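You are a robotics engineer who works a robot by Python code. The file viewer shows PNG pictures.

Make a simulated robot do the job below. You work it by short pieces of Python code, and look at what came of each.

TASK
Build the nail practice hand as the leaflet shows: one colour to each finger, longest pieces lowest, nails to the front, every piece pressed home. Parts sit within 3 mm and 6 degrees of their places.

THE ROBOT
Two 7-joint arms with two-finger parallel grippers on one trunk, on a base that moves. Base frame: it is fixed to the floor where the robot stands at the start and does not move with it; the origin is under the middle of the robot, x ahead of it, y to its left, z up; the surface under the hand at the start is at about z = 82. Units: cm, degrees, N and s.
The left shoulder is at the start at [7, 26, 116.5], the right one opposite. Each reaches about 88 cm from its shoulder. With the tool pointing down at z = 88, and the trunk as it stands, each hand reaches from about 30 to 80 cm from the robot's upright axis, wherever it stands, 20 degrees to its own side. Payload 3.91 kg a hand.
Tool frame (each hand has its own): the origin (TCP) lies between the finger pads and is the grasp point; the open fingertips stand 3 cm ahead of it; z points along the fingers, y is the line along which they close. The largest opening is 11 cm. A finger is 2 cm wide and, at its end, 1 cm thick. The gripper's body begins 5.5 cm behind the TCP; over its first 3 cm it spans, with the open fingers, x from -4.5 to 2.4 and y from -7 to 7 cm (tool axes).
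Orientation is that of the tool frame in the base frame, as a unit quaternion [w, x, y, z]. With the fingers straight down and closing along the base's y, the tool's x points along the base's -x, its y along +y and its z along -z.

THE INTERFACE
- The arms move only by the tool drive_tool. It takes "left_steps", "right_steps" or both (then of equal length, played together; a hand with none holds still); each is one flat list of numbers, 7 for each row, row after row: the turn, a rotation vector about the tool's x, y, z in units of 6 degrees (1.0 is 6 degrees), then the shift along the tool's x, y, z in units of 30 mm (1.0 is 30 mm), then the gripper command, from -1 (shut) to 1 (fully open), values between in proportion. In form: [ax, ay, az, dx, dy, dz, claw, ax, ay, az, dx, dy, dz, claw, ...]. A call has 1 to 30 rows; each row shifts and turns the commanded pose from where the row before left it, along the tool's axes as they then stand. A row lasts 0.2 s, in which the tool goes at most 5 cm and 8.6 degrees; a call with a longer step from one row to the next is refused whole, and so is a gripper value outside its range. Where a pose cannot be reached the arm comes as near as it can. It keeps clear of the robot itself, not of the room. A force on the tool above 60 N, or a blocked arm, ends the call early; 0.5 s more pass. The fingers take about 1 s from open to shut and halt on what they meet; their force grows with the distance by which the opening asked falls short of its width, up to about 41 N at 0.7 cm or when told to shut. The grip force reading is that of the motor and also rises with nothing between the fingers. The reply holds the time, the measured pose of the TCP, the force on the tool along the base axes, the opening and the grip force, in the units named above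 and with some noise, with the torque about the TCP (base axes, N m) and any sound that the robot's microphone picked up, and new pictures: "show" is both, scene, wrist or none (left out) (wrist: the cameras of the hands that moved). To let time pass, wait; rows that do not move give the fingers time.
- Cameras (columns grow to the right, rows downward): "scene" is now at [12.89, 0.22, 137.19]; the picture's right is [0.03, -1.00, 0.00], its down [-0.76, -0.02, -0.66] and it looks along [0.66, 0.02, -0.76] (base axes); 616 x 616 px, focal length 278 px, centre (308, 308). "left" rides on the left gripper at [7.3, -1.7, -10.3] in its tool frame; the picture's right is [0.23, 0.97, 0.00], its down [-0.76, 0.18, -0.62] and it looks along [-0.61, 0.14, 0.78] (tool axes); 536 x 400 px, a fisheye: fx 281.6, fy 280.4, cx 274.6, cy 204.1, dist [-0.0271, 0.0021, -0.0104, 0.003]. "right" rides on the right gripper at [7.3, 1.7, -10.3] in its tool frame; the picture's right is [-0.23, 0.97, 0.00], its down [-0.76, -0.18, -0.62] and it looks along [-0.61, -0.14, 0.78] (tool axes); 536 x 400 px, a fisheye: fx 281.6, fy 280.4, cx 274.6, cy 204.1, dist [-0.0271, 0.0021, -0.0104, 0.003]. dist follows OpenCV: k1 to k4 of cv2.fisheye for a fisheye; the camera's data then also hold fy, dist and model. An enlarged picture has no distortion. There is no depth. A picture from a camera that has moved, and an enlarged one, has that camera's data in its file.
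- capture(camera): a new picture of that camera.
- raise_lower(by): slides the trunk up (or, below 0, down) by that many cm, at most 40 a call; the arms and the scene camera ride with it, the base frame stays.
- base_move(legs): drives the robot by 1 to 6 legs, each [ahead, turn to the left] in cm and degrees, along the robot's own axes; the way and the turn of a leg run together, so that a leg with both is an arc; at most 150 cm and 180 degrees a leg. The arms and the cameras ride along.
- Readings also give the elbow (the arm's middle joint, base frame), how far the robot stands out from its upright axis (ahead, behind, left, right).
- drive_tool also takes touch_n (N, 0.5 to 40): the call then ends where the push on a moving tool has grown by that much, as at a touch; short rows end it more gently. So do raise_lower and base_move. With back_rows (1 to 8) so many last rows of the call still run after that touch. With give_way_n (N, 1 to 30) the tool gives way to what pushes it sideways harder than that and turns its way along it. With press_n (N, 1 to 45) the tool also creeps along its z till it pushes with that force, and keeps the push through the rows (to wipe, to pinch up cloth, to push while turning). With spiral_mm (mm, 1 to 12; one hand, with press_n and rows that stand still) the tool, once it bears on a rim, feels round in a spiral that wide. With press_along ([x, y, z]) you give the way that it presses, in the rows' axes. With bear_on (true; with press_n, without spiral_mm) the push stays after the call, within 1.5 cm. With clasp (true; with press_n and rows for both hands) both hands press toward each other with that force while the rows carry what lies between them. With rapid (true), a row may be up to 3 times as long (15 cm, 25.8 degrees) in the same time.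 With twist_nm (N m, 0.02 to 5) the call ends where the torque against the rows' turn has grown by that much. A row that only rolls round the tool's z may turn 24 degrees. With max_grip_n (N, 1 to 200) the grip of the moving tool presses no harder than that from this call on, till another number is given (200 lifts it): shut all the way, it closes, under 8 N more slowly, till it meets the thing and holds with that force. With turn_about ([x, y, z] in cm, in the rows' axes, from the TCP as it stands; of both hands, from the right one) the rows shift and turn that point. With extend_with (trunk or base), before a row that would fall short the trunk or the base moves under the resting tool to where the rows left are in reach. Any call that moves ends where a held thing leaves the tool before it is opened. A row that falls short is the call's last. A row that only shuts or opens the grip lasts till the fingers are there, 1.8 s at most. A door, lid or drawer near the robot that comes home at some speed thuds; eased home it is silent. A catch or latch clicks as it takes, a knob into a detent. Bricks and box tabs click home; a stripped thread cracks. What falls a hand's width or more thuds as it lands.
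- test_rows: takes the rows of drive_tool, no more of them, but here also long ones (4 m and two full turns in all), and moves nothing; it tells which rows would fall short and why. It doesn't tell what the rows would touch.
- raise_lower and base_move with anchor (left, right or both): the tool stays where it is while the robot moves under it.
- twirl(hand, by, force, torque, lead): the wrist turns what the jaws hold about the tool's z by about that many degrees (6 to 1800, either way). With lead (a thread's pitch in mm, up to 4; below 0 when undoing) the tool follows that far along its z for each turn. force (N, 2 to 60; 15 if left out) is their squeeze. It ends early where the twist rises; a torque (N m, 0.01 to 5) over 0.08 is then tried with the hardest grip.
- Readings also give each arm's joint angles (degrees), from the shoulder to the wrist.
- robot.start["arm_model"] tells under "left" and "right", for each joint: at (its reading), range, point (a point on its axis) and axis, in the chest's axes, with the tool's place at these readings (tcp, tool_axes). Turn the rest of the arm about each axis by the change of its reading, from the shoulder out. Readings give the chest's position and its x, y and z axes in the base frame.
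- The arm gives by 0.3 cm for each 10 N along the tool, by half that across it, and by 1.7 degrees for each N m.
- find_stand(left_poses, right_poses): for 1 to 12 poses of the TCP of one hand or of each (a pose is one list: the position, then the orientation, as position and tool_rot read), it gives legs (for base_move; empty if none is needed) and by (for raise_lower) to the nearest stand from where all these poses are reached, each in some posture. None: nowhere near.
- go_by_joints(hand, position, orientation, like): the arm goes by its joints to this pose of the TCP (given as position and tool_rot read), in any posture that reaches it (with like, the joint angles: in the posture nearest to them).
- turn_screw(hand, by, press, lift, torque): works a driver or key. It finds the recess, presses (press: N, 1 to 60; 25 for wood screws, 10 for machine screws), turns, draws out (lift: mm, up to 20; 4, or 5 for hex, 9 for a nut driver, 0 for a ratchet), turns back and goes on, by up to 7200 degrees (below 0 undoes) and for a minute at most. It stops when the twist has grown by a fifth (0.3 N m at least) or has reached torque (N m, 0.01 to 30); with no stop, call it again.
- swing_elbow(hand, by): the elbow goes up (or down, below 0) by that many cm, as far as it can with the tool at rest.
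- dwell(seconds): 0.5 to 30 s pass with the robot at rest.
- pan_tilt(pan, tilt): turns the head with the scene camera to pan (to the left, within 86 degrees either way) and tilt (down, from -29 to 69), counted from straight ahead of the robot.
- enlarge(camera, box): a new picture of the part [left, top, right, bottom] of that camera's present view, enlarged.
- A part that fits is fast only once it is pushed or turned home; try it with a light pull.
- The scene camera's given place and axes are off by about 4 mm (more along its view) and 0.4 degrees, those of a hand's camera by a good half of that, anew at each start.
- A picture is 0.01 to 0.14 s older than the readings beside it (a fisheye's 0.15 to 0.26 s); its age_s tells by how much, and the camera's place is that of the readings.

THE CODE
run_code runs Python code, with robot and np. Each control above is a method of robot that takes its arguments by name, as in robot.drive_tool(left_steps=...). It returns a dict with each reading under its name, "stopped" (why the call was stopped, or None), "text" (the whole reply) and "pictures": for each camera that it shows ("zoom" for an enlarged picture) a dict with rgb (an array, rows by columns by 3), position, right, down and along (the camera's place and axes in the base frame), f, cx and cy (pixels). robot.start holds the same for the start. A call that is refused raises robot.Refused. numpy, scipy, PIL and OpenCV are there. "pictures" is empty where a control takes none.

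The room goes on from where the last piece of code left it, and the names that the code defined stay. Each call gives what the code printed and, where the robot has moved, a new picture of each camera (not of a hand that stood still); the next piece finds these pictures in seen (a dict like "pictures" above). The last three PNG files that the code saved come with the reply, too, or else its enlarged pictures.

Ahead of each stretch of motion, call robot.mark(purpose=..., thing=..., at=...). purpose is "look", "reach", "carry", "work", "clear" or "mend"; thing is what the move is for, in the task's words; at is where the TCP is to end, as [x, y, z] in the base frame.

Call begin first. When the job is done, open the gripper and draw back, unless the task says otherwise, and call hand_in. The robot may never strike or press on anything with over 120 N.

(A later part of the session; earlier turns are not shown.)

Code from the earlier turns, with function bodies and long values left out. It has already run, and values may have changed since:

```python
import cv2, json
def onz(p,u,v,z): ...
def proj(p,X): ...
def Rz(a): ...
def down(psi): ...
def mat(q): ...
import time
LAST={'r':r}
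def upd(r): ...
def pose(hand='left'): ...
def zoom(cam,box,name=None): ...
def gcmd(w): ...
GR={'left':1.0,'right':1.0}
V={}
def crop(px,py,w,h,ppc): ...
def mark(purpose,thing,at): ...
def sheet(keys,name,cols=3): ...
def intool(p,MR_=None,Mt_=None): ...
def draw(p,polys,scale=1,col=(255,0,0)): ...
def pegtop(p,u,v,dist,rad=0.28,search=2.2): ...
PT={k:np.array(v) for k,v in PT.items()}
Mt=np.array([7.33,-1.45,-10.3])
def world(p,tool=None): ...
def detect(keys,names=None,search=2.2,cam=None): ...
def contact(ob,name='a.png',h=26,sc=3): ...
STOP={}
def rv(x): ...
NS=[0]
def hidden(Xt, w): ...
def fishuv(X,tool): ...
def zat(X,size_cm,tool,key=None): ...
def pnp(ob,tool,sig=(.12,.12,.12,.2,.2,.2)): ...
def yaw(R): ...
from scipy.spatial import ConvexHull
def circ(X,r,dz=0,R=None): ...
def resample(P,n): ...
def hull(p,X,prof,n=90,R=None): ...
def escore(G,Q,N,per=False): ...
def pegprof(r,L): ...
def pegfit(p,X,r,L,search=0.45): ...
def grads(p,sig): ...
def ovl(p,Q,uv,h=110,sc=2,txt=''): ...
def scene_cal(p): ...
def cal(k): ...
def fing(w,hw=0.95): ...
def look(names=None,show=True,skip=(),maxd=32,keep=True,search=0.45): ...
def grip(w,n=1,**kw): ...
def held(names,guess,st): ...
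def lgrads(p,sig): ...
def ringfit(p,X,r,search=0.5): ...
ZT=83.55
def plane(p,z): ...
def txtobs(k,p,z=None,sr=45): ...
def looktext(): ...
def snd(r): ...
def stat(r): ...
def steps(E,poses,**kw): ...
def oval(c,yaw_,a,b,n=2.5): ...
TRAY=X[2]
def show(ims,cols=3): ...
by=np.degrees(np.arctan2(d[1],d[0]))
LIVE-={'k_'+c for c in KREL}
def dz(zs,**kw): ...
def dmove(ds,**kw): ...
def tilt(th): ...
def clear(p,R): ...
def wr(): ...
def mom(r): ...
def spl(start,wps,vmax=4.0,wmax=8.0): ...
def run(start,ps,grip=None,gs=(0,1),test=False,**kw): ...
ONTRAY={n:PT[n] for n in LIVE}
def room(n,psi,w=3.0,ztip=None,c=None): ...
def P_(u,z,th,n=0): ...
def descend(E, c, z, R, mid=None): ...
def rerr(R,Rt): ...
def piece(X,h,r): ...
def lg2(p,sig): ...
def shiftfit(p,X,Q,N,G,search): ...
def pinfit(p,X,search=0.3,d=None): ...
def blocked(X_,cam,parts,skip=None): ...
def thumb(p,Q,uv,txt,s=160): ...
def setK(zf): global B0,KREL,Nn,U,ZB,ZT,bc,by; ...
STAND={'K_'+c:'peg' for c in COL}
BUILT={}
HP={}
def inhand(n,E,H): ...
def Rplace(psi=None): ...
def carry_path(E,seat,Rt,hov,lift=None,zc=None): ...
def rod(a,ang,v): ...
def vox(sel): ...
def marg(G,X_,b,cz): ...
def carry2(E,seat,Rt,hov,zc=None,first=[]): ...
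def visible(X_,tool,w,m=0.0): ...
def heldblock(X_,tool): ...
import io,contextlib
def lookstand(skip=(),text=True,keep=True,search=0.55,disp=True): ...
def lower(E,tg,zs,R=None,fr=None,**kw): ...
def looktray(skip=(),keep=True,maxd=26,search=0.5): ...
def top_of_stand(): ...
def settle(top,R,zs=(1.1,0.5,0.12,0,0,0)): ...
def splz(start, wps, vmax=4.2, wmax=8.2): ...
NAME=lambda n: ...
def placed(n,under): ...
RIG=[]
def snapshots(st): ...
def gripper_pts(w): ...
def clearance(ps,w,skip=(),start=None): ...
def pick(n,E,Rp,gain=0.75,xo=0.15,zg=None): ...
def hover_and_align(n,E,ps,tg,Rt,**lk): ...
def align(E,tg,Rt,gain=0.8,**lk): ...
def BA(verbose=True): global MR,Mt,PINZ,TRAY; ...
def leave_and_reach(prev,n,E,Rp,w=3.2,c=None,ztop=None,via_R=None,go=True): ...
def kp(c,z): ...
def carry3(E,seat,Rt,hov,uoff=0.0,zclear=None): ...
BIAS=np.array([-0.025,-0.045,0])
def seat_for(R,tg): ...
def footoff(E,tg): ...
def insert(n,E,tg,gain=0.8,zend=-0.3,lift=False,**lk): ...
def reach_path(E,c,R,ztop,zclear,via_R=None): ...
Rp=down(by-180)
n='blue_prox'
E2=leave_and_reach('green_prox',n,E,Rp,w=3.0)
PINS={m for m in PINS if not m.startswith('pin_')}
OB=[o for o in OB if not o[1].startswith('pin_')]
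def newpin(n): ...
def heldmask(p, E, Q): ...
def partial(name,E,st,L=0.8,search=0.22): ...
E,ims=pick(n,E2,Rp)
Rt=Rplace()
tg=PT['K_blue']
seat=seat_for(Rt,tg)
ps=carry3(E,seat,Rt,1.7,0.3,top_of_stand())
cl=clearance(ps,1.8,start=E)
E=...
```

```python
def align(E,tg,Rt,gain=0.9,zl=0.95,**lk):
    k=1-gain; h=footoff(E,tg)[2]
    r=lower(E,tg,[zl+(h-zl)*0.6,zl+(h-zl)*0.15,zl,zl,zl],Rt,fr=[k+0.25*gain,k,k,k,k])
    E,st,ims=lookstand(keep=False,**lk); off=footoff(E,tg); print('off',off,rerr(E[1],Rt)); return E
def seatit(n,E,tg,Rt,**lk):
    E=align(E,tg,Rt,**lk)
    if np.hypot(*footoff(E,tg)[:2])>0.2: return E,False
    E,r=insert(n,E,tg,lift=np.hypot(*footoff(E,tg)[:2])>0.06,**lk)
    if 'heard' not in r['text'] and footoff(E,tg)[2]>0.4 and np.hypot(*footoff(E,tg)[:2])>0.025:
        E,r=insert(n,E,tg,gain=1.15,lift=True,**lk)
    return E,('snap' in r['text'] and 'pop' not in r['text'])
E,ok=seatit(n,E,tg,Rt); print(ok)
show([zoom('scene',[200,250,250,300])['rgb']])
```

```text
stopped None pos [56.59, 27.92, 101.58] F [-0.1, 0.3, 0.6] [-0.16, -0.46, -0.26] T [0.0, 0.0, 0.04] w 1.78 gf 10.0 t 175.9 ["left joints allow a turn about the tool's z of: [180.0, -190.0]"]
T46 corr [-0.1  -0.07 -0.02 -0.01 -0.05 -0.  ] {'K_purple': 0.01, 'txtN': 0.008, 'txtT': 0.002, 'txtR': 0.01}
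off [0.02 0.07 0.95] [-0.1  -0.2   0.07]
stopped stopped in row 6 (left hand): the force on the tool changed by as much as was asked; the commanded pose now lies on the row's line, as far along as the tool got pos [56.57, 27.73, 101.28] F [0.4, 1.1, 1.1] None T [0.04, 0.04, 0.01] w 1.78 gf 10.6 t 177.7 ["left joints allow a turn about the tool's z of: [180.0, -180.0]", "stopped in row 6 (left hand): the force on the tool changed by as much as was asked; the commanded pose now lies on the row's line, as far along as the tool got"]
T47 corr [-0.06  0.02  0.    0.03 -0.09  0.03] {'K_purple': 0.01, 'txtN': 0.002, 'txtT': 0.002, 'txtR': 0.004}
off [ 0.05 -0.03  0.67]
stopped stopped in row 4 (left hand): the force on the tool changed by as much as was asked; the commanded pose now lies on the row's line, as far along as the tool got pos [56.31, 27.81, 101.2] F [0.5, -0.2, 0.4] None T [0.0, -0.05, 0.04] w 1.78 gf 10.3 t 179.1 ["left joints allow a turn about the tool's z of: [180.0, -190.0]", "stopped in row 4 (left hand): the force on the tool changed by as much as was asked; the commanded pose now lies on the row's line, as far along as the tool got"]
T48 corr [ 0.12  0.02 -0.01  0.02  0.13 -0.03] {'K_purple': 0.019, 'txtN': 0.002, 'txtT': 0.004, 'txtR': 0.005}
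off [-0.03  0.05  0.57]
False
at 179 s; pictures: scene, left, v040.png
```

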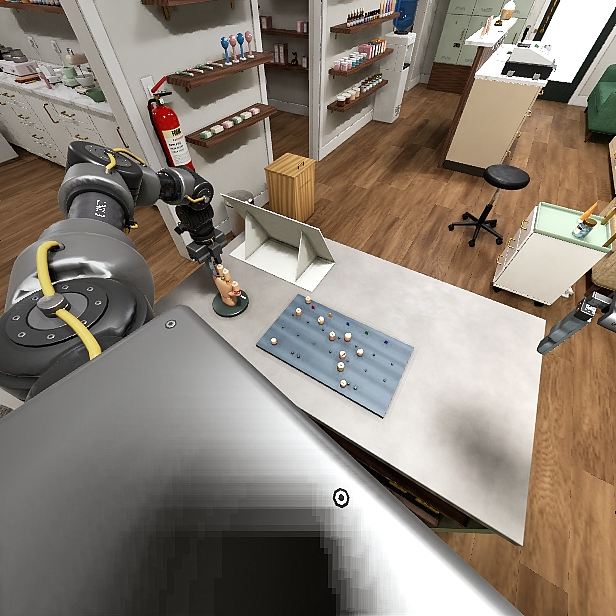

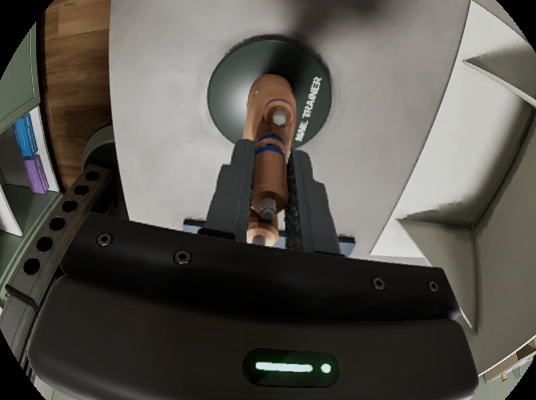

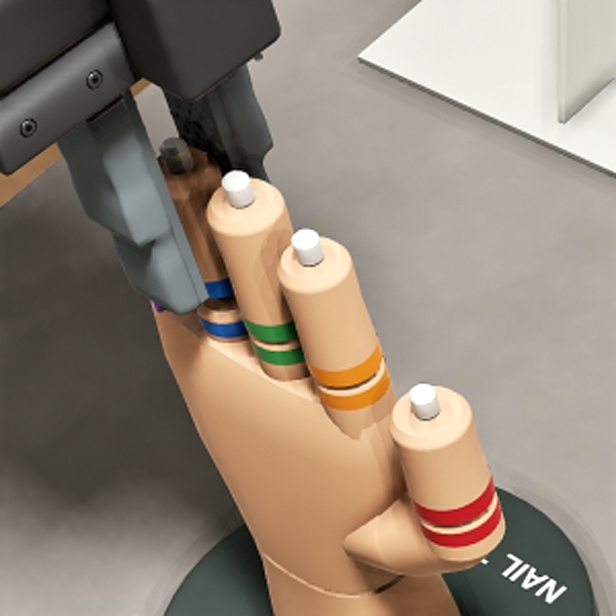

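```python
def twist_in(n,E,tg,gain=0.7,tn=4.5,tw=3.0,zend=-0.34,**lk):
    mark('work',NAME(n)+' pressed home',seat_for(E[1],tg)); off=footoff(E,tg); h=off[2]; d=np.r_[off[:2],0]*(1-gain)
    zs=[z for z in[0.84,0.72,0.64,0.57,0.5,0.42,0.28,0.12,0.0,-0.1,-0.18,-0.26,-0.34] if zend-0.01<=z<h-0.03]+[zend]*2
    tws=[(tw*(1,-1)[i%2] if 0.45<z<0.7 else 0) for i,z in enumerate(zs)]
    ps=[(seat_for(Rz(a)@E[1],tg)+d+[0,0,z],Rz(a)@E[1]) for z,a in zip(zs,tws)]
    r=steps(E,ps,touch_n=tn)
    E,st,ims=lookstand(keep=False,**lk); print('off',footoff(E,tg)); return E,r
E,r=twist_in(n,E,tg)
```

```text
stopped stopped in row 10 (left hand): the force on the tool changed by as much as was asked; the commanded pose now lies on the row's line, as far along as the tool got pos [56.41, 27.92, 100.68] F [-0.1, 0.0, 0.7] None T [0.0, 0.02, -0.03] w 1.78 gf 9.8 t 181.6 ["left joints allow a turn about the tool's z of: [180.0, -190.0]", 'heard: snap', "stopped in row 10 (left hand): the force on the tool changed by as much as was asked; the commanded pose now lies on the row's line, as far along as the tool got"]
T49 corr [ 0.08 -0.06 -0.04 -0.13  0.11 -0.06] {'K_purple': 0.015, 'txtN': 0.004, 'txtT': 0.005, 'txtR': 0.01}
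off [0.02 0.08 0.03]
at 182 s; pictures: scene, left, 472_zoom.png, 473_zoom.png
```

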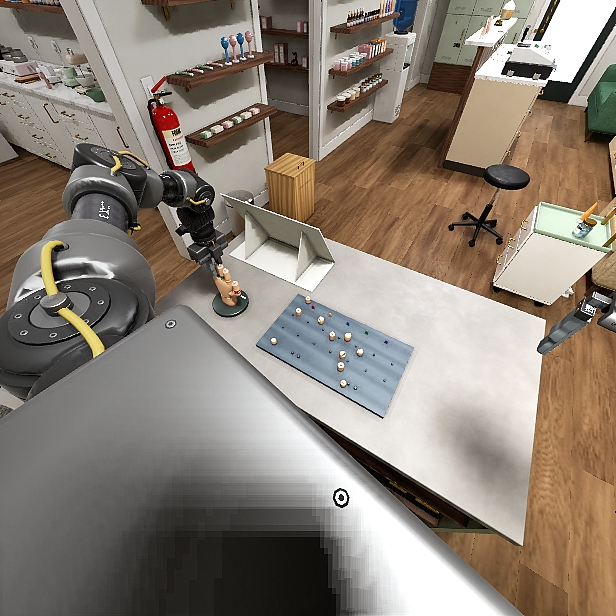

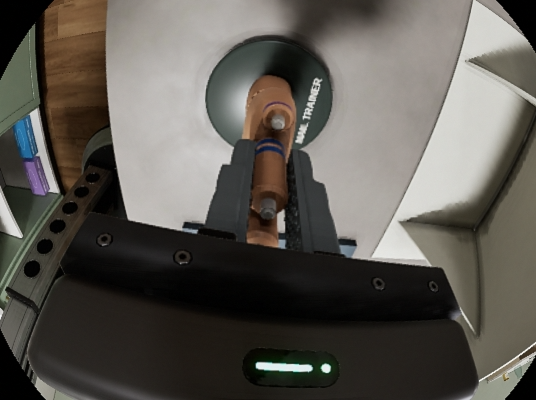

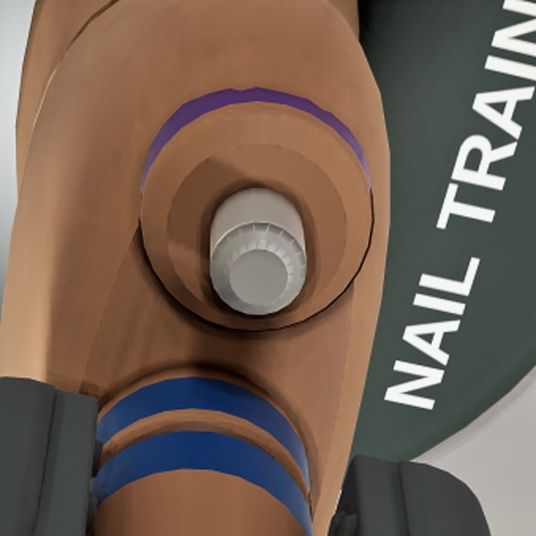

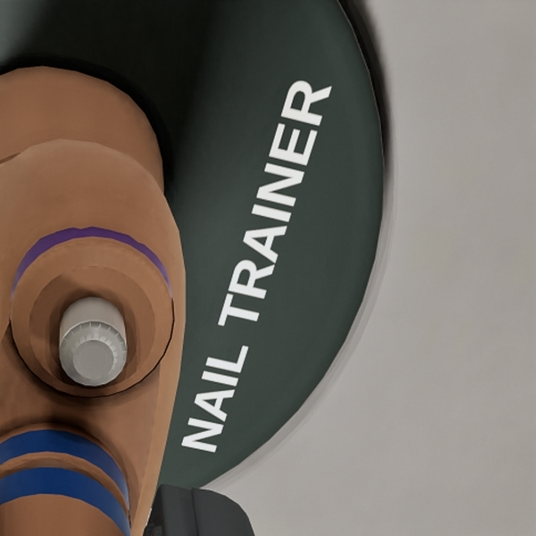

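```python
BIAS=np.array([-0.01,-0.025,0])
ARC={}
def arcpts(p,X_,r,half=58):
    d=p['position']-X_; a0=np.arctan2(d[1],d[0]); a=a0+np.radians(np.linspace(-half,half,70))
    uv=proj(p,X_+r*np.c_[np.cos(a),np.sin(a),0*a])-0.5; T=np.gradient(uv,axis=0); T/=np.linalg.norm(T,axis=1)[:,None]
    return uv,np.c_[T[:,1],-T[:,0]]
def cgrads(p,sig):
    im=p['rgb'].astype(np.float32)+4; ch=np.stack([np.log(im[...,0]/im[...,2]),np.log(im[...,1]/im[...,2]),np.log(im[...,0]/im[...,1])],2)*0.5
    ch=cv2.GaussianBlur(ch,(0,0),sig); return cv2.Sobel(ch,cv2.CV_32F,1,0,ksize=1)*sig,cv2.Sobel(ch,cv2.CV_32F,0,1,ksize=1)*sig
def arccal(name,axis,dzs,rs,E):
    p=world(zat(axis+[0,0,np.mean(dzs)],3.6,E),E); G=cgrads(p,1.6); best=[]
    for dz_ in dzs:
        for r_ in rs:
            Q,N=arcpts(p,axis+[0,0,dz_],r_); best.append((escore(G,Q[None],N)[0],dz_,r_))
    s,dz_,r_=max(best); X_=axis+[0,0,dz_]; Q,N=arcpts(p,X_,r_); uv,s,Q=shiftfit(p,X_,Q,N,G,0.05)
    PT[name]=onz(p,uv[0]+.5,uv[1]+.5,X_[2]); ARC[name]=r_; print('arc',name,round(dz_,2),round(r_,2),round(float(s),2),PT[name]-X_); return thumb(p,Q,Q.mean(0),name,250)
def lookstand(skip=(),text=True,keep=True,search=0.55,part=None,arcs=()):
    NS[0]+=1; st='T%02d'%NS[0]; tool=pose('left'); w=LAST['r']['left_gripper_width']; ob=[]; ims=[]; cam=tool[0]+tool[1]@Mt; sg=(.1,.1,.1,.15,.15,.15)
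    for n in STAND:
        if n in skip or not visible(PT[n],tool,w) or heldblock(PT[n],tool) or heldblock(PT[n]-[0,0,0.5],tool): continue
        if blocked(PT[n]-[0,0,0.3],cam,{m:PT[m] for m in STAND}|BUILT,n): continue
        k=st+'_'+n; p=zat(PT[n],3.6,tool,k); p['stop']=st
        uv,s,Q=pegfit(world(p),PT[n],0.345,0.8,search); ob.append((k,n,uv[0],uv[1])); ims.append(thumb(p,Q,uv,n,200))
    if text:
        k=st+'_text'; zat([60.8,26.6,ZT],9.5,tool,k)['stop']=st
        with contextlib.redirect_stdout(io.StringIO()): ob+=txtobs(k,world(V[k]))
    E,x,res=pnp(ob,tool,sig=sg) if ob else (tool,np.zeros(6),[]); n0=len(ob)
    if part and part not in [o[1] for o in ob]:
        o,d,im=partial(part,E,st)
        if o: ob.append(o); ims.append(im)
    for a in arcs:
        k=st+'_'+a; p=world(zat(PT[a],3.6,E,k),E); V[k]['stop']=st; Q,N=arcpts(p,PT[a],ARC[a]); uv,s,Q=shiftfit(p,PT[a],Q,N,cgrads(p,1.6),0.12)
        ob.append((k,a,uv[0],uv[1])); ims.append(thumb(p,Q,Q.mean(0),a,200))
    if len(ob)>n0: E,x,res=pnp(ob,tool,sig=sg)
    print(st,'corr',x,{o[1]:round(float(e),3) for o,e in zip(ob,res)}); STOP[st]=E
    if keep: OB.extend([o for o,e in list(zip(ob,res))[:n0] if e<0.15 and not o[1].startswith('txt')])
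    return E,st,ims
def seatit(n,E,tg,Rt,**lk):
    E=align(E,tg,Rt,**lk)
    if np.hypot(*footoff(E,tg)[:2])>0.2: return E,False
    E,r=twist_in(n,E,tg,**lk)
    return E,('snap' in r['text'] and 'pop' not in r['text'])
placed(n,'K_blue')
n='purple_prox'; print(room(n,yaw(Rp),2.9))
E2=leave_and_reach('blue_prox',n,E,Rp,w=2.9)
if E2 is not None:
    E,ims=pick(n,E2,Rp); show(ims,12)
    Rt=Rplace(); tg=PT['K_purple']; seat=seat_for(Rt,tg)
    ps=carry3(E,seat,Rt,1.7,0.3,top_of_stand()); cl=clearance(ps,1.7,start=E); print(cl)
    if run(E,ps,test=True) and cl[0]>0.4:
        E=hover_and_align(n,E,ps,tg,Rt,part='K_purple')
        show([arccal('A_purple',tg,np.arange(-1.12,-0.82,0.02),np.arange(0.78,0.92,0.01),E)])
```

```text
(np.float64(2.0868175857610805), 'red_tip')
clear (0.44, 'S_blue_prox', 1) (0.73, 'purple_prox', 15)
19 every row is in reach
grip None w 2.87 gf 0.1 F [0.8, 0.0, -0.1] pos [56.42, 27.95, 100.63] []
n 19 t 186.2 err [-0.02  0.16  0.18] [ 0.08 -0.08 -0.25] F [0.3, -0.1, 0.1] w 2.87 q [72.7, 35.1, -112.9, 77.6, -55.0, -7.2, 49.2] cz 142.26 ["left joints allow a turn about the tool's z of: [230.0, -140.0]"]
T50 corr [ 0.   -0.05 -0.14 -0.02 -0.01  0.03] n 4 med 0.008 {}
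part in tool [-0.26  0.01  3.74] [ 0.06 -0.09 -0.23]
clear (0.31, 'purple_prox', 4)
n 5 t 187.4 err [-0.03 -0.35 -0.08] [ 0.08 -0.08  0.32] F [0.3, -0.4, -0.3] w 2.87 q [67.6, 31.5, -113.2, 69.1, -50.8, -6.3, 46.0] cz 142.26 ["left joints allow a turn about the tool's z of: [230.0, -360.0]"]
grip None w 1.72 gf 6.2 F [-0.4, 0.2, 0.6] pos [66.92, -12.6, 86.58] []
T51 corr [ 0.05  0.13 -0.12 -0.01 -0.02 -0.02] n 2 med 0.009 {}
was [ 0.08  0.02 -0.75] held [ 0.06 -0.02 -0.75] [ 0.16 -0.02  0.29]
(0.6, 'S_blue_prox', 22)
23 every row is in reach
n 23 t 193.5 err [-0.03  0.34 -0.06] [-0.16 -0.01  0.32] F [0.6, 0.4, -0.2] w 1.71 q [78.0, 68.9, -116.2, 47.9, -57.7, 20.6, -7.4] cz 142.78 ["left joints allow a turn about the tool's z of: [170.0, -200.0]"]
T52 corr [ 0.03  0.02 -0.01  0.02 -0.02  0.  ] {'txtT': 0.003, 'txtR': 0.003}
off [-0.01  0.65  1.64] [-0.14 -0.03  0.32] slip [0.08 0.02 0.  ]
arc A_purple -1.12 0.79 0.54 [-0.05  0.    0.  ]
at 194 s; pictures: scene, left, v042.png, v043.png, v044.png
```

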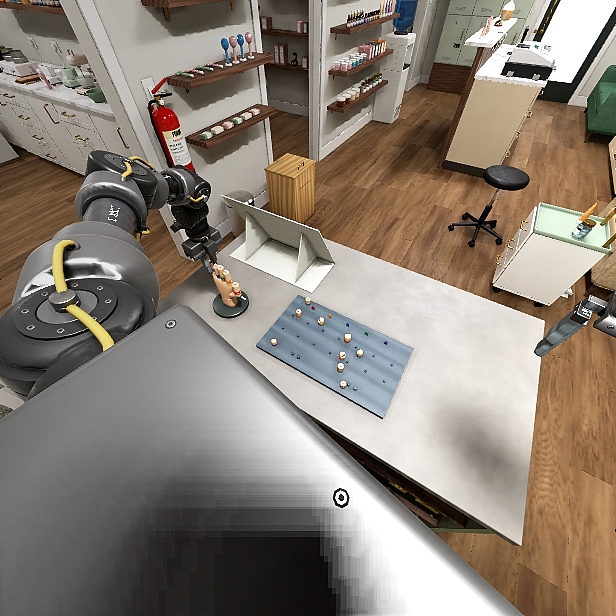

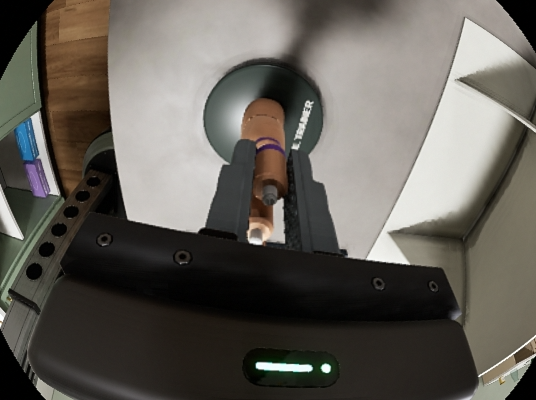

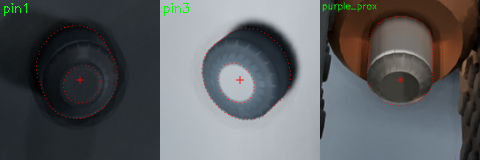

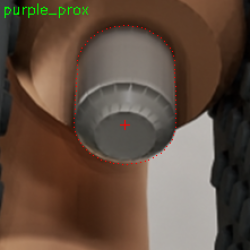

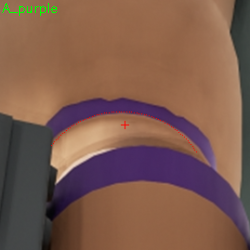

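```python
E=STOP['T52']; V['g2']=zat(E[0]+E[1]@np.array([0,0,1.2]),7.0,E); V['g3']=zat(E[0]+E[1]@np.array([0.3,0,3.3]),3.6,E)
f=E[0]+E[1]@HP['foot']; print(HP)
show([draw(world(V['g2'],E),[circ(PT['S_blue_prox'],0.345),circ(E[0]+E[1]@HP['peg'],0.345)],1.8),draw(world(V['g3'],E),[circ(f,0.88,0.08)[5:32],circ(f,0.88,0.62)[5:32],circ(tg,0.88,-0.95)[5:32]],1.8)],2)
show([V['T51_h_purple_prox']['rgb'],V['T52_h_purple_prox']['rgb']]); print([(V[k]['f'],V[k]['cx'],V[k]['cy']) for k in('T51_h_purple_prox','T52_h_purple_prox')])
```

```text
{'n': 'purple_prox', 'peg': array([ 0.06, -0.02, -0.75]), 'ax': array([-0.,  0.,  1.]), 'L': np.float64(3.927675290979934), 'foot': array([ 0.05, -0.02,  3.17]), 'r': 0.88}
[(1625.5, 298.3, 286.7), (1616.2, 301.2, 283.5)]
at 194 s; pictures: v045.png, v046.png
```

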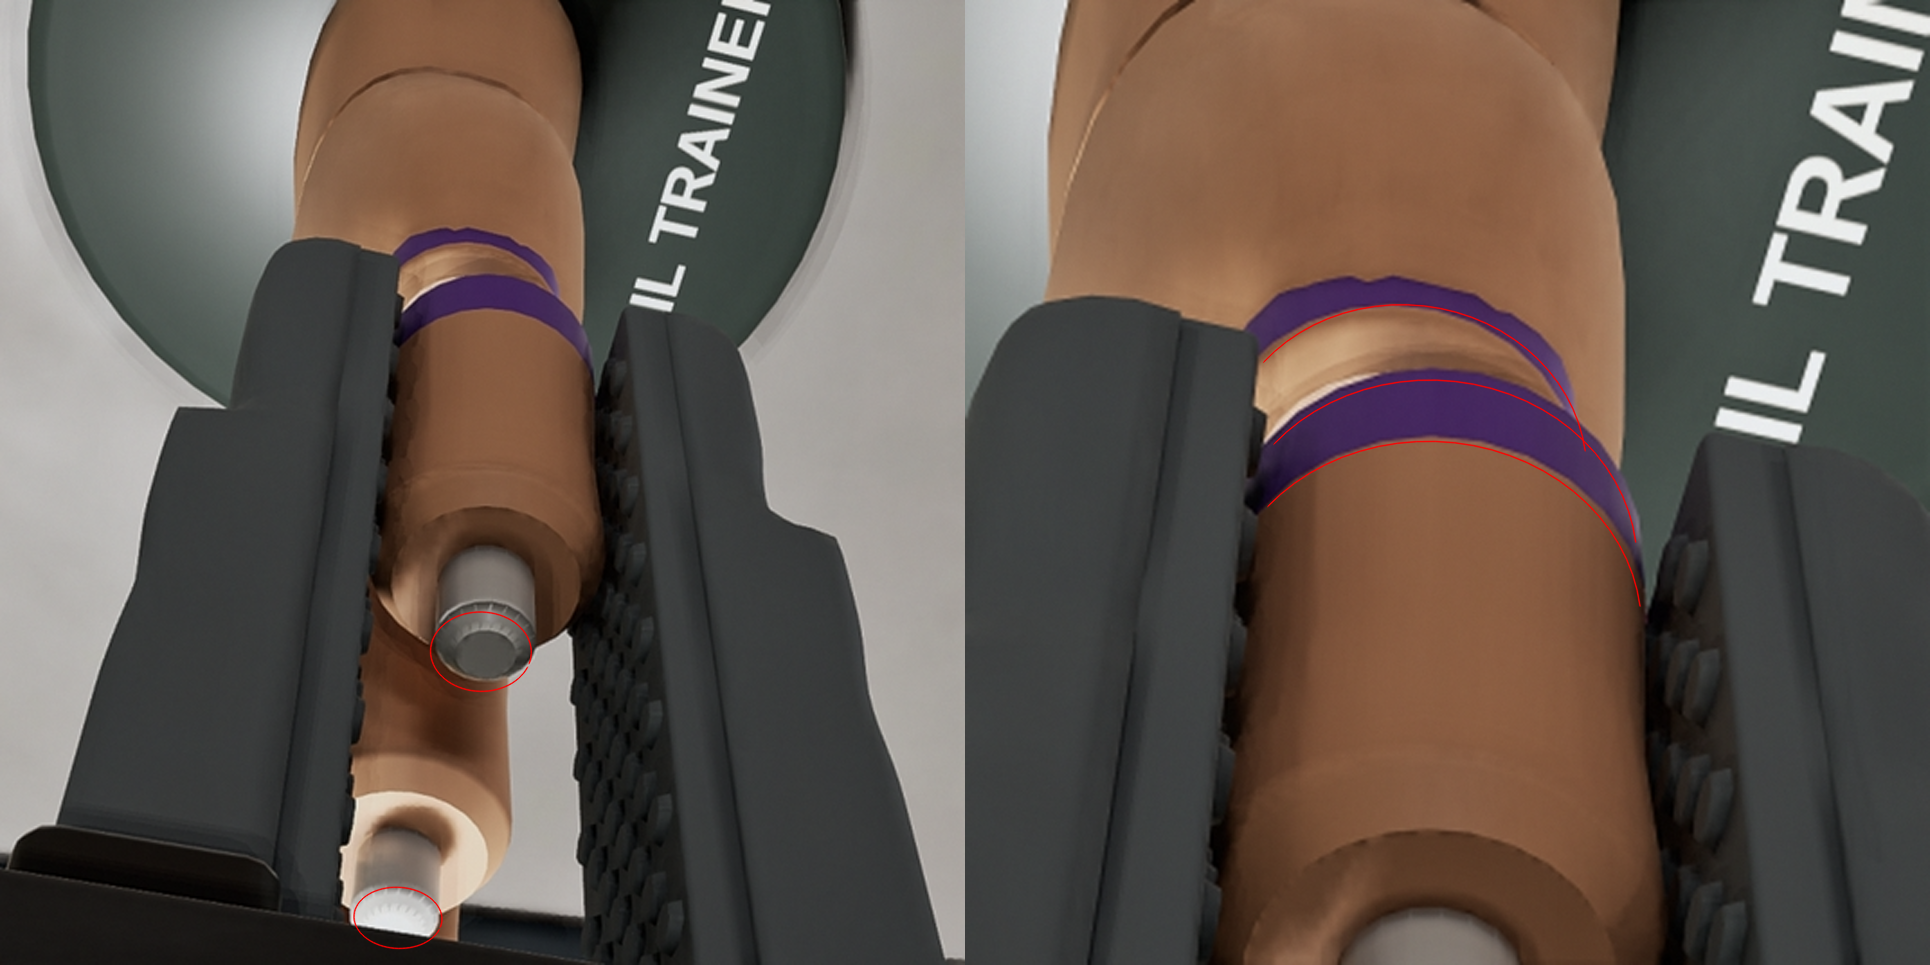

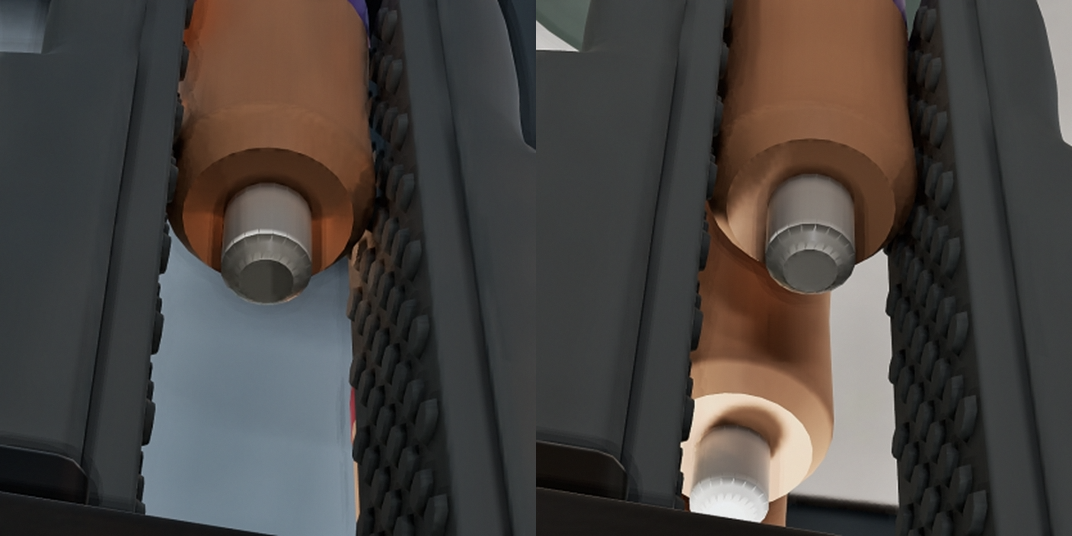

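```python
def partial(name,E,st,L=0.8,search=0.22):
    X_=PT[name]; uv=fishuv(X_-[0,0,0.6],E)[0]
    if not(14<uv[0]<522 and 12<uv[1]<245): return None,0,None
    k=st+'_'+name+'_p'; p=world(zat(X_-[0,0,0.4],3.0,E,k),E); V[k]['stop']=st
    Q,N=hull(p,X_,pegprof(0.345,L),240); m=~heldmask(p,E,Q) if HP else np.ones(len(Q),bool)
    if HP:
        P=circ(E[0]+E[1]@HP['peg'],HP['r']+0.05,-0.8); P=np.vstack([P,circ(E[0]+E[1]@HP['peg'],0.42),circ(E[0]+E[1]@HP['foot'],HP['r']+0.05)]); uv=proj(p,P)-0.5; H_=uv[ConvexHull(uv).vertices].astype(np.float32)
        m&=~np.array([cv2.pointPolygonTest(H_,(float(a),float(b)),False)>=0 for a,b in Q])
    dark=cv2.erode(p['rgb'][...,0],np.ones((17,17))); I=np.clip(np.round(Q).astype(int),0,[dark.shape[1]-1,dark.shape[0]-1]); m&=dark[I[:,1],I[:,0]]>0.45*np.median(dark[I[:,1],I[:,0]][m]) if m.any() else m
    if m.sum()<45: return None,m.sum(),None
    ppc=p['f']/np.linalg.norm(X_-p['position']); uv,s,Q2=shiftfit(p,X_,Q[m],N[m],grads(p,max(0.8,ppc*0.012)),search)
    return (k,name,uv[0],uv[1]),onz(p,uv[0]+.5,uv[1]+.5,X_[2])-X_,thumb(p,Q2,Q2.mean(0),name,250)
def rehold(n,st,wt=1.0):
    H,im2=held([n],[HP['peg']],st); d=(H[n]-HP['peg'])*wt; HP['peg']=HP['peg']+d; HP['foot']=HP['foot']+d; HP['foot'][1]=0.5*HP['foot'][1]; print('slip',d/wt,'foot',HP['foot']); return im2
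rehold(n,'T52',0.8)
E,st,ims=lookstand(part='S_blue_prox',keep=False); print(footoff(E,tg))
ims.append(arccal('A_purple',tg,np.arange(-1.04,-0.84,0.02),[0.875],E)); show(ims)
E,ok=seatit(n,E,tg,Rt,arcs=['A_purple']); print(ok)
```

```text
slip [0.08 0.02 0.  ] foot [ 0.11 -0.    3.17]
T53 corr [ 0.05  0.02 -0.04 -0.02  0.02 -0.  ] {'txtT': 0.002, 'txtR': 0.002, 'S_blue_prox': 0.004}
[0.02 0.71 1.61]
arc A_purple -0.96 0.88 0.6 [-0.03 -0.01  0.  ]
stopped None pos [56.41, 29.87, 100.6] F [0.3, 0.6, 0.6] [-0.06, 0.19, -0.18] T [0.02, 0.05, 0.0] w 1.71 gf 6.1 t 194.6 ["left joints allow a turn about the tool's z of: [180.0, -200.0]"]
T54 corr [ 0.09 -0.1   0.03 -0.06  0.02 -0.02] {'txtT': 0.002, 'txtR': 0.003, 'A_purple': 0.007}
off [0.12 0.05 0.96] [-0.13 -0.06 -0.27]
stopped stopped in row 12 (left hand): the force on the tool changed by as much as was asked; the commanded pose now lies on the row's line, as far along as the tool got pos [56.29, 29.83, 99.79] F [-0.5, -0.2, -0.6] None T [0.03, 0.01, -0.04] w 1.71 gf 6.2 t 197.6 ["left joints allow a turn about the tool's z of: [180.0, -200.0]", 'heard: snap', "stopped in row 12 (left hand): the force on the tool changed by as much as was asked; the commanded pose now lies on the row's line, as far along as the tool got"]
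T55 corr [ 0.06 -0.02  0.01  0.05  0.08  0.01] {'txtT': 0.008, 'txtR': 0.005, 'A_purple': 0.011}
off [-0.03  0.09  0.12]
True
at 198 s; pictures: scene, left, v047.png
```

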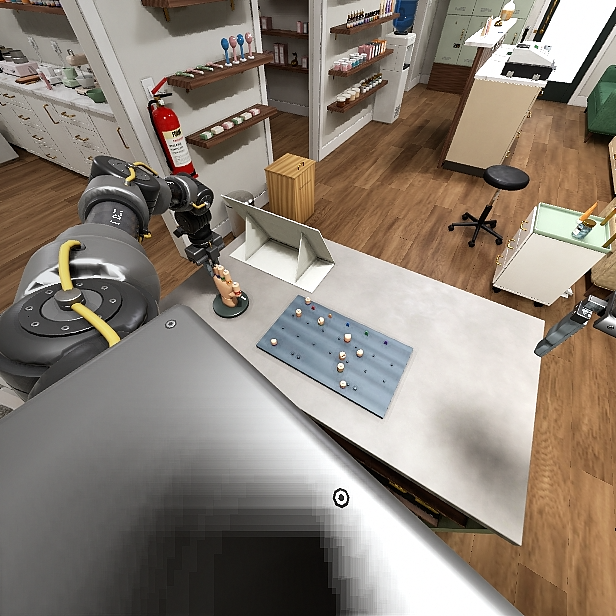

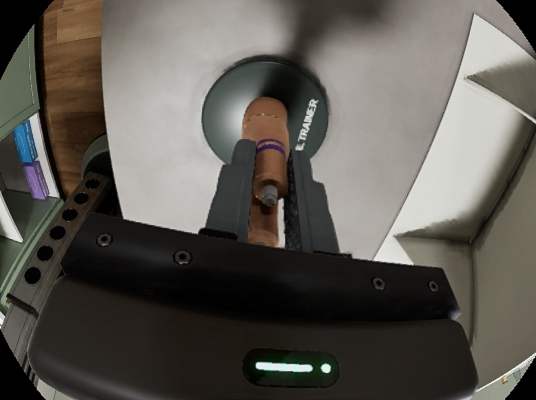

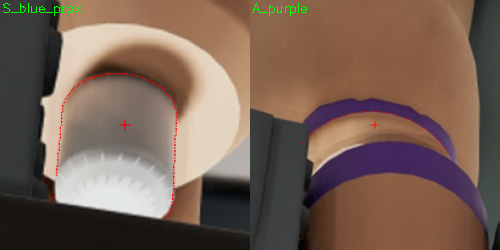

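```python
placed(n,'K_purple')
t0=time.time(); BA(); print(time.time()-t0)
for a,b,L in RIG: print(a,PT[a],PT[a]-PT[b]-[0,0,L],sum(o[1]==a for o in OB))
for m in LIVE: print(m,PT[m],PT[m][2]-TRAY-0.68,sum(o[1]==m for o in OB))
print([k for k in V if 'tip' in k or 'nail' in k])
```

```text
Mt [  7.57  -1.56 -10.53] sd [0.03 0.02 0.06] rot [-0.09 -0.06 -0.27] {'hw': 0.968, 'dy': 0.113, 'tip': 3.016} TRAY 83.32 pin z 83.85 Kyaw -0.08
cost 51.2 n 213 rms 0.0093 [('l5', 'purple_prox', 0.042), ('s1', 'blue_mid', 0.042), ('l2', 'pin3', 0.039), ('l2', 'pin0', 0.039), ('l2', 'wrist_big', 0.035), ('l2', 'wrist_small', 0.033)]
5.440186023712158
S_red_prox [56.94 20.14 97.84] [-0.   -0.   -0.03] 1
S_orange_prox [ 56.75  23.13 101.81] [-0.    0.   -0.05] 1
S_green_prox [ 56.63  25.37 102.62] [ 0. -0.  0.] 0
S_blue_prox [ 56.49  27.67 101.93] [ 0. -0.  0.] 0
S_purple_prox [ 56.37  29.87 100.42] [ 0. -0.  0.] 0
green_mid [ 59.85 -20.84  86.85] 2.845101398189889 4
orange_mid [67.93  2.9  86.56] 2.5610832363226943 12
blue_mid [74.24  3.77 86.65] 2.64460050015068 6
purple_mid [ 55.98 -24.47  86.18] 2.174753096335713 1
['T28_purple_tip', 'T29_purple_tip', 'T29_red_nail', 'T37_purple_nail', 'T38_purple_nail', 'T43_green_tip', 'T43_red_tip', 'T43_orange_tip', 'T43_orange_nail', 'T43_blue_nail', 'T44_green_tip', 'T44_red_tip', 'T44_orange_tip', 'T44_orange_nail', 'T44_blue_nail', 'T44_green_nail', 'T50_green_tip', 'T50_orange_nail', 'T50_blue_nail', 'T51_green_tip', 'T51_orange_nail', 'T51_blue_nail']
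at 198 s; pictures: none, as the robot has not moved
```

```python
for i,(a,b,L) in enumerate(RIG):
    RIG[i]=(a,b,L-0.04)
    if a not in('S_red_prox','S_orange_prox'): PT[a]=PT[a]-[0,0,0.04]
def placed(n,under):
    L=HP['L']-0.72; PT['S_'+n]=PT[under]+[0,0,L]; STAND.pop(under); STAND['S_'+n]='peg'; RIG.append(('S_'+n,under,L)); HP.clear()
def grip(w,n=1,**kw):
    g=gcmd(w); r=upd(robot.drive_tool(left_steps=[0,0,0,0,0,0,g]*n,**kw)); GR['left']=g
    print('grip',r['stopped'],'w',r['left_gripper_width'],'gf',r['left_gripper_force'],'F',r['left_ft_force'],[l for l in r['text'].split('\n') if 'heard' in l]); return r
def pick(n,E,Rp,gain=0.75,xo=0.15,zg=None):
    zg=zg or TRAY+0.4+3.02; c=PT[n]+Rp[:,0]*xo; c2=E[0]+(c-E[0])*gain
    ps=descend(E,c2,zg,Rp); cl=clearance(ps,LAST['r']['left_gripper_width'],start=E,skip=(n,)); print('clear',cl); assert cl[0]>0.15
    r=run(E,ps); r=grip(0,n=3,max_grip_n=8); LIVE.discard(n)
    E,st,ims=looktray(); snapshots(st); g=E[1].T@(PT[n]-E[0]); H,im2=held([n],[g*[1,0,1]],st); print('was',g,'held',H[n],rerr(E[1],Rp))
    inhand(n,E,H[n]); HP['r']=r['left_gripper_width']/2+0.03; del ONTRAY[n]
    return E,ims+[cv2.resize(im2[0],(160,160))]
def hover_and_align(n,E,ps,tg,Rt,**lk):
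    mark('carry',NAME(n),seat_for(Rt,tg)); r=run(E,ps)
    if r['stopped'] or 'out of reach' in r['text']: return None
    E,st,ims=lookstand(**lk); im2=rehold(n,st,0.9); off=footoff(E,tg); print('off',off,rerr(E[1],Rt))
    show(ims+im2,7); return E
n='orange_mid'; print(room(n,yaw(Rp),3.0))
E2=leave_and_reach('purple_prox',n,E,Rp,w=3.0)
if E2 is not None:
    E,ims=pick(n,E2,Rp); show(ims,12)
    Rt=Rplace(); under='S_orange_prox'; tg=PT[under]; seat=seat_for(Rt,tg)
    ps=carry3(E,seat,Rt,1.8,-0.1,top_of_stand()); cl=clearance(ps,1.85,start=E); print(cl)
    if run(E,ps,test=True) and cl[0]>0.35:
        E=hover_and_align(n,E,ps,tg,Rt,part=under)
```

```text
(np.float64(2.011460177864075), 'blue_mid')
clear (0.63, 'S_purple_prox', 0) (0.75, 'orange_mid', 11)
17 every row is in reach
grip None w 3.04 gf 0.0 F [0.2, 0.8, -0.1] []
n 17 t 202.1 err [-0.21 -0.22 -0.08] [-0.08 -0.08 -0.17] F [0.7, 1.3, -0.1] w 3.04 q [67.8, 44.7, -108.5, 61.4, -52.5, 1.5, 26.0] cz 142.96 ["left joints allow a turn about the tool's z of: [220.0, -170.0]"]
T56 corr [ 0.07  0.01 -0.02 -0.01  0.03  0.07] n 3 med 0.01 {}
part in tool [0.06 0.15 3.59] [-0.09 -0.06 -0.1 ]
clear (1.86, 'red_nail', 4)
n 5 t 203.4 err [0.14 0.05 0.2 ] [-0.08 -0.08 -0.17] F [-0.2, -1.5, -0.2] w 3.04 q [63.8, 40.7, -109.0, 52.7, -49.0, 4.4, 23.2] cz 142.96 ["left joints allow a turn about the tool's z of: [220.0, -360.0]"]
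grip None w 1.89 gf 6.3 F [-0.2, -1.2, 0.8] []
T57 corr [-0.03  0.03 -0.04 -0.    0.01  0.01] n 1 med 0.002 {}
was [-0.14 -0.15  0.16] held [-0.1  -0.03  0.16] [ 0.23  0.26 -0.24]
(1.07, 'S_green_prox^', 14)
17 every row is in reach
n 17 t 208.9 err [-0.43  0.08  0.07] [-0.24 -0.18 -0.01] F [0.4, 0.5, 0.2] w 1.89 q [83.9, 77.4, -105.5, 74.3, -68.7, 4.4, 4.1] cz 143.33 ["left joints allow a turn about the tool's z of: [180.0, -170.0]"]
T58 corr [ 0.03  0.01 -0.04 -0.05  0.   -0.14] {'S_green_prox': 0.007, 'S_blue_prox': 0.008, 'S_purple_prox': 0.025, 'txtN': 0.005, 'txtT': 0.002, 'txtR': 0.004, 'S_orange_prox': 0.025}
slip [0.01 0.   0.  ] foot [-0.11 -0.01  3.4 ]
off [-0.37 -0.02  1.83] [-0.29 -0.18 -0.15]
at 209 s; pictures: scene, left, v048.png, v049.png, v050.png
```

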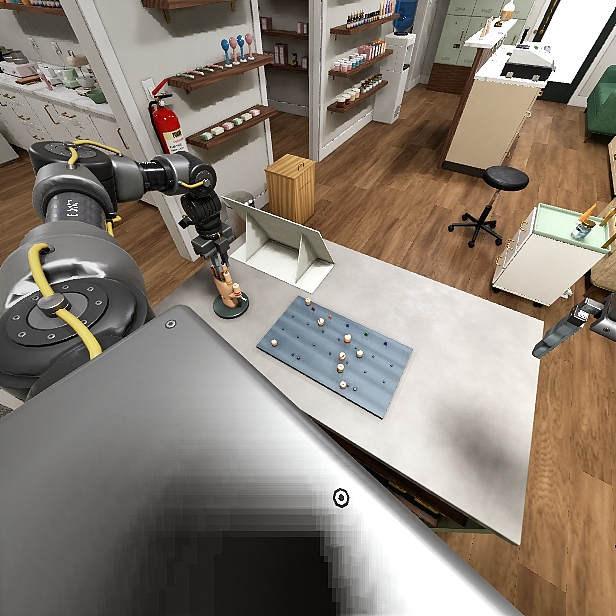

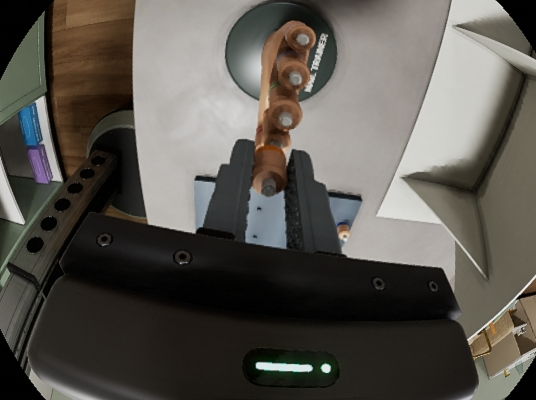

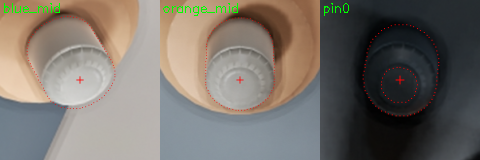

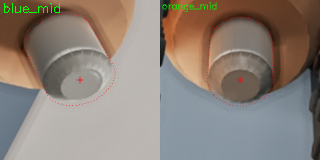

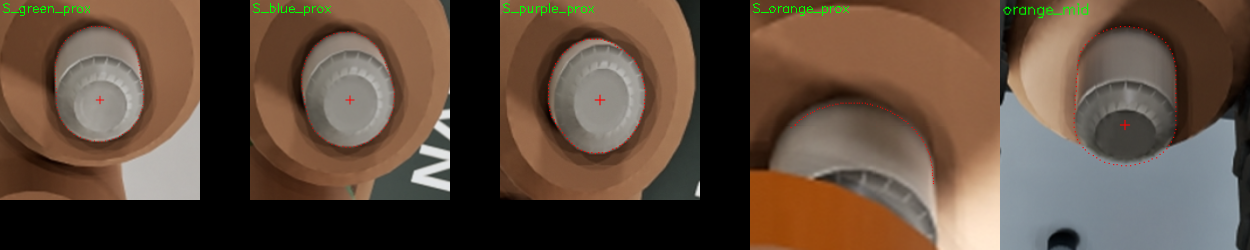

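```python
import inspect
print(n,under,tg,pose())
```

```text
orange_mid S_orange_prox [ 56.75  23.13 101.81] (array([ 56.34,  23.18, 106.4 ]), array([[-0.06,  1.  ,  0.  ],
       [ 1.  ,  0.06,  0.  ],
       [-0.  ,  0.  , -1.  ]]))
at 209 s; pictures: none, as the robot has not moved
```

```python
E,ok=seatit(n,E,tg,Rt); print(ok)
```

```text
stopped None pos [56.58, 23.24, 105.62] F [0.0, -0.6, -0.8] [-0.05, -0.23, -0.25] T [0.0, -0.01, 0.0] w 1.89 gf 6.4 t 210.8 ["left joints allow a turn about the tool's z of: [180.0, -170.0]"]
T59 corr [ 0.09 -0.05 -0.01 -0.09  0.06 -0.13] {'S_green_prox': 0.015, 'S_blue_prox': 0.004, 'S_purple_prox': 0.028, 'txtN': 0.006, 'txtT': 0.002, 'txtR': 0.0}
off [-0.08  0.01  1.07] [0.06 0.13 0.43]
stopped stopped in row 11 (left hand): the force on the tool changed by as much as was asked; the commanded pose now lies on the row's line, as far along as the tool got pos [56.84, 23.24, 104.7] F [-0.2, 1.1, -1.8] None T [0.01, 0.01, -0.01] w 1.89 gf 6.4 t 213.5 ["left joints allow a turn about the tool's z of: [180.0, -170.0]", 'heard: snap', "stopped in row 11 (left hand): the force on the tool changed by as much as was asked; the commanded pose now lies on the row's line, as far along as the tool got"]
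T60 corr [-0.07  0.06 -0.08 -0.22 -0.06 -0.12] {'S_green_prox': 0.016, 'S_blue_prox': 0.006, 'S_purple_prox': 0.013, 'txtN': 0.006, 'txtT': 0.006, 'txtR': 0.006}
off [0.03 0.11 0.09]
True
at 214 s; pictures: scene, left, 542_zoom.png, 543_zoom.png, 544_zoom.png
```

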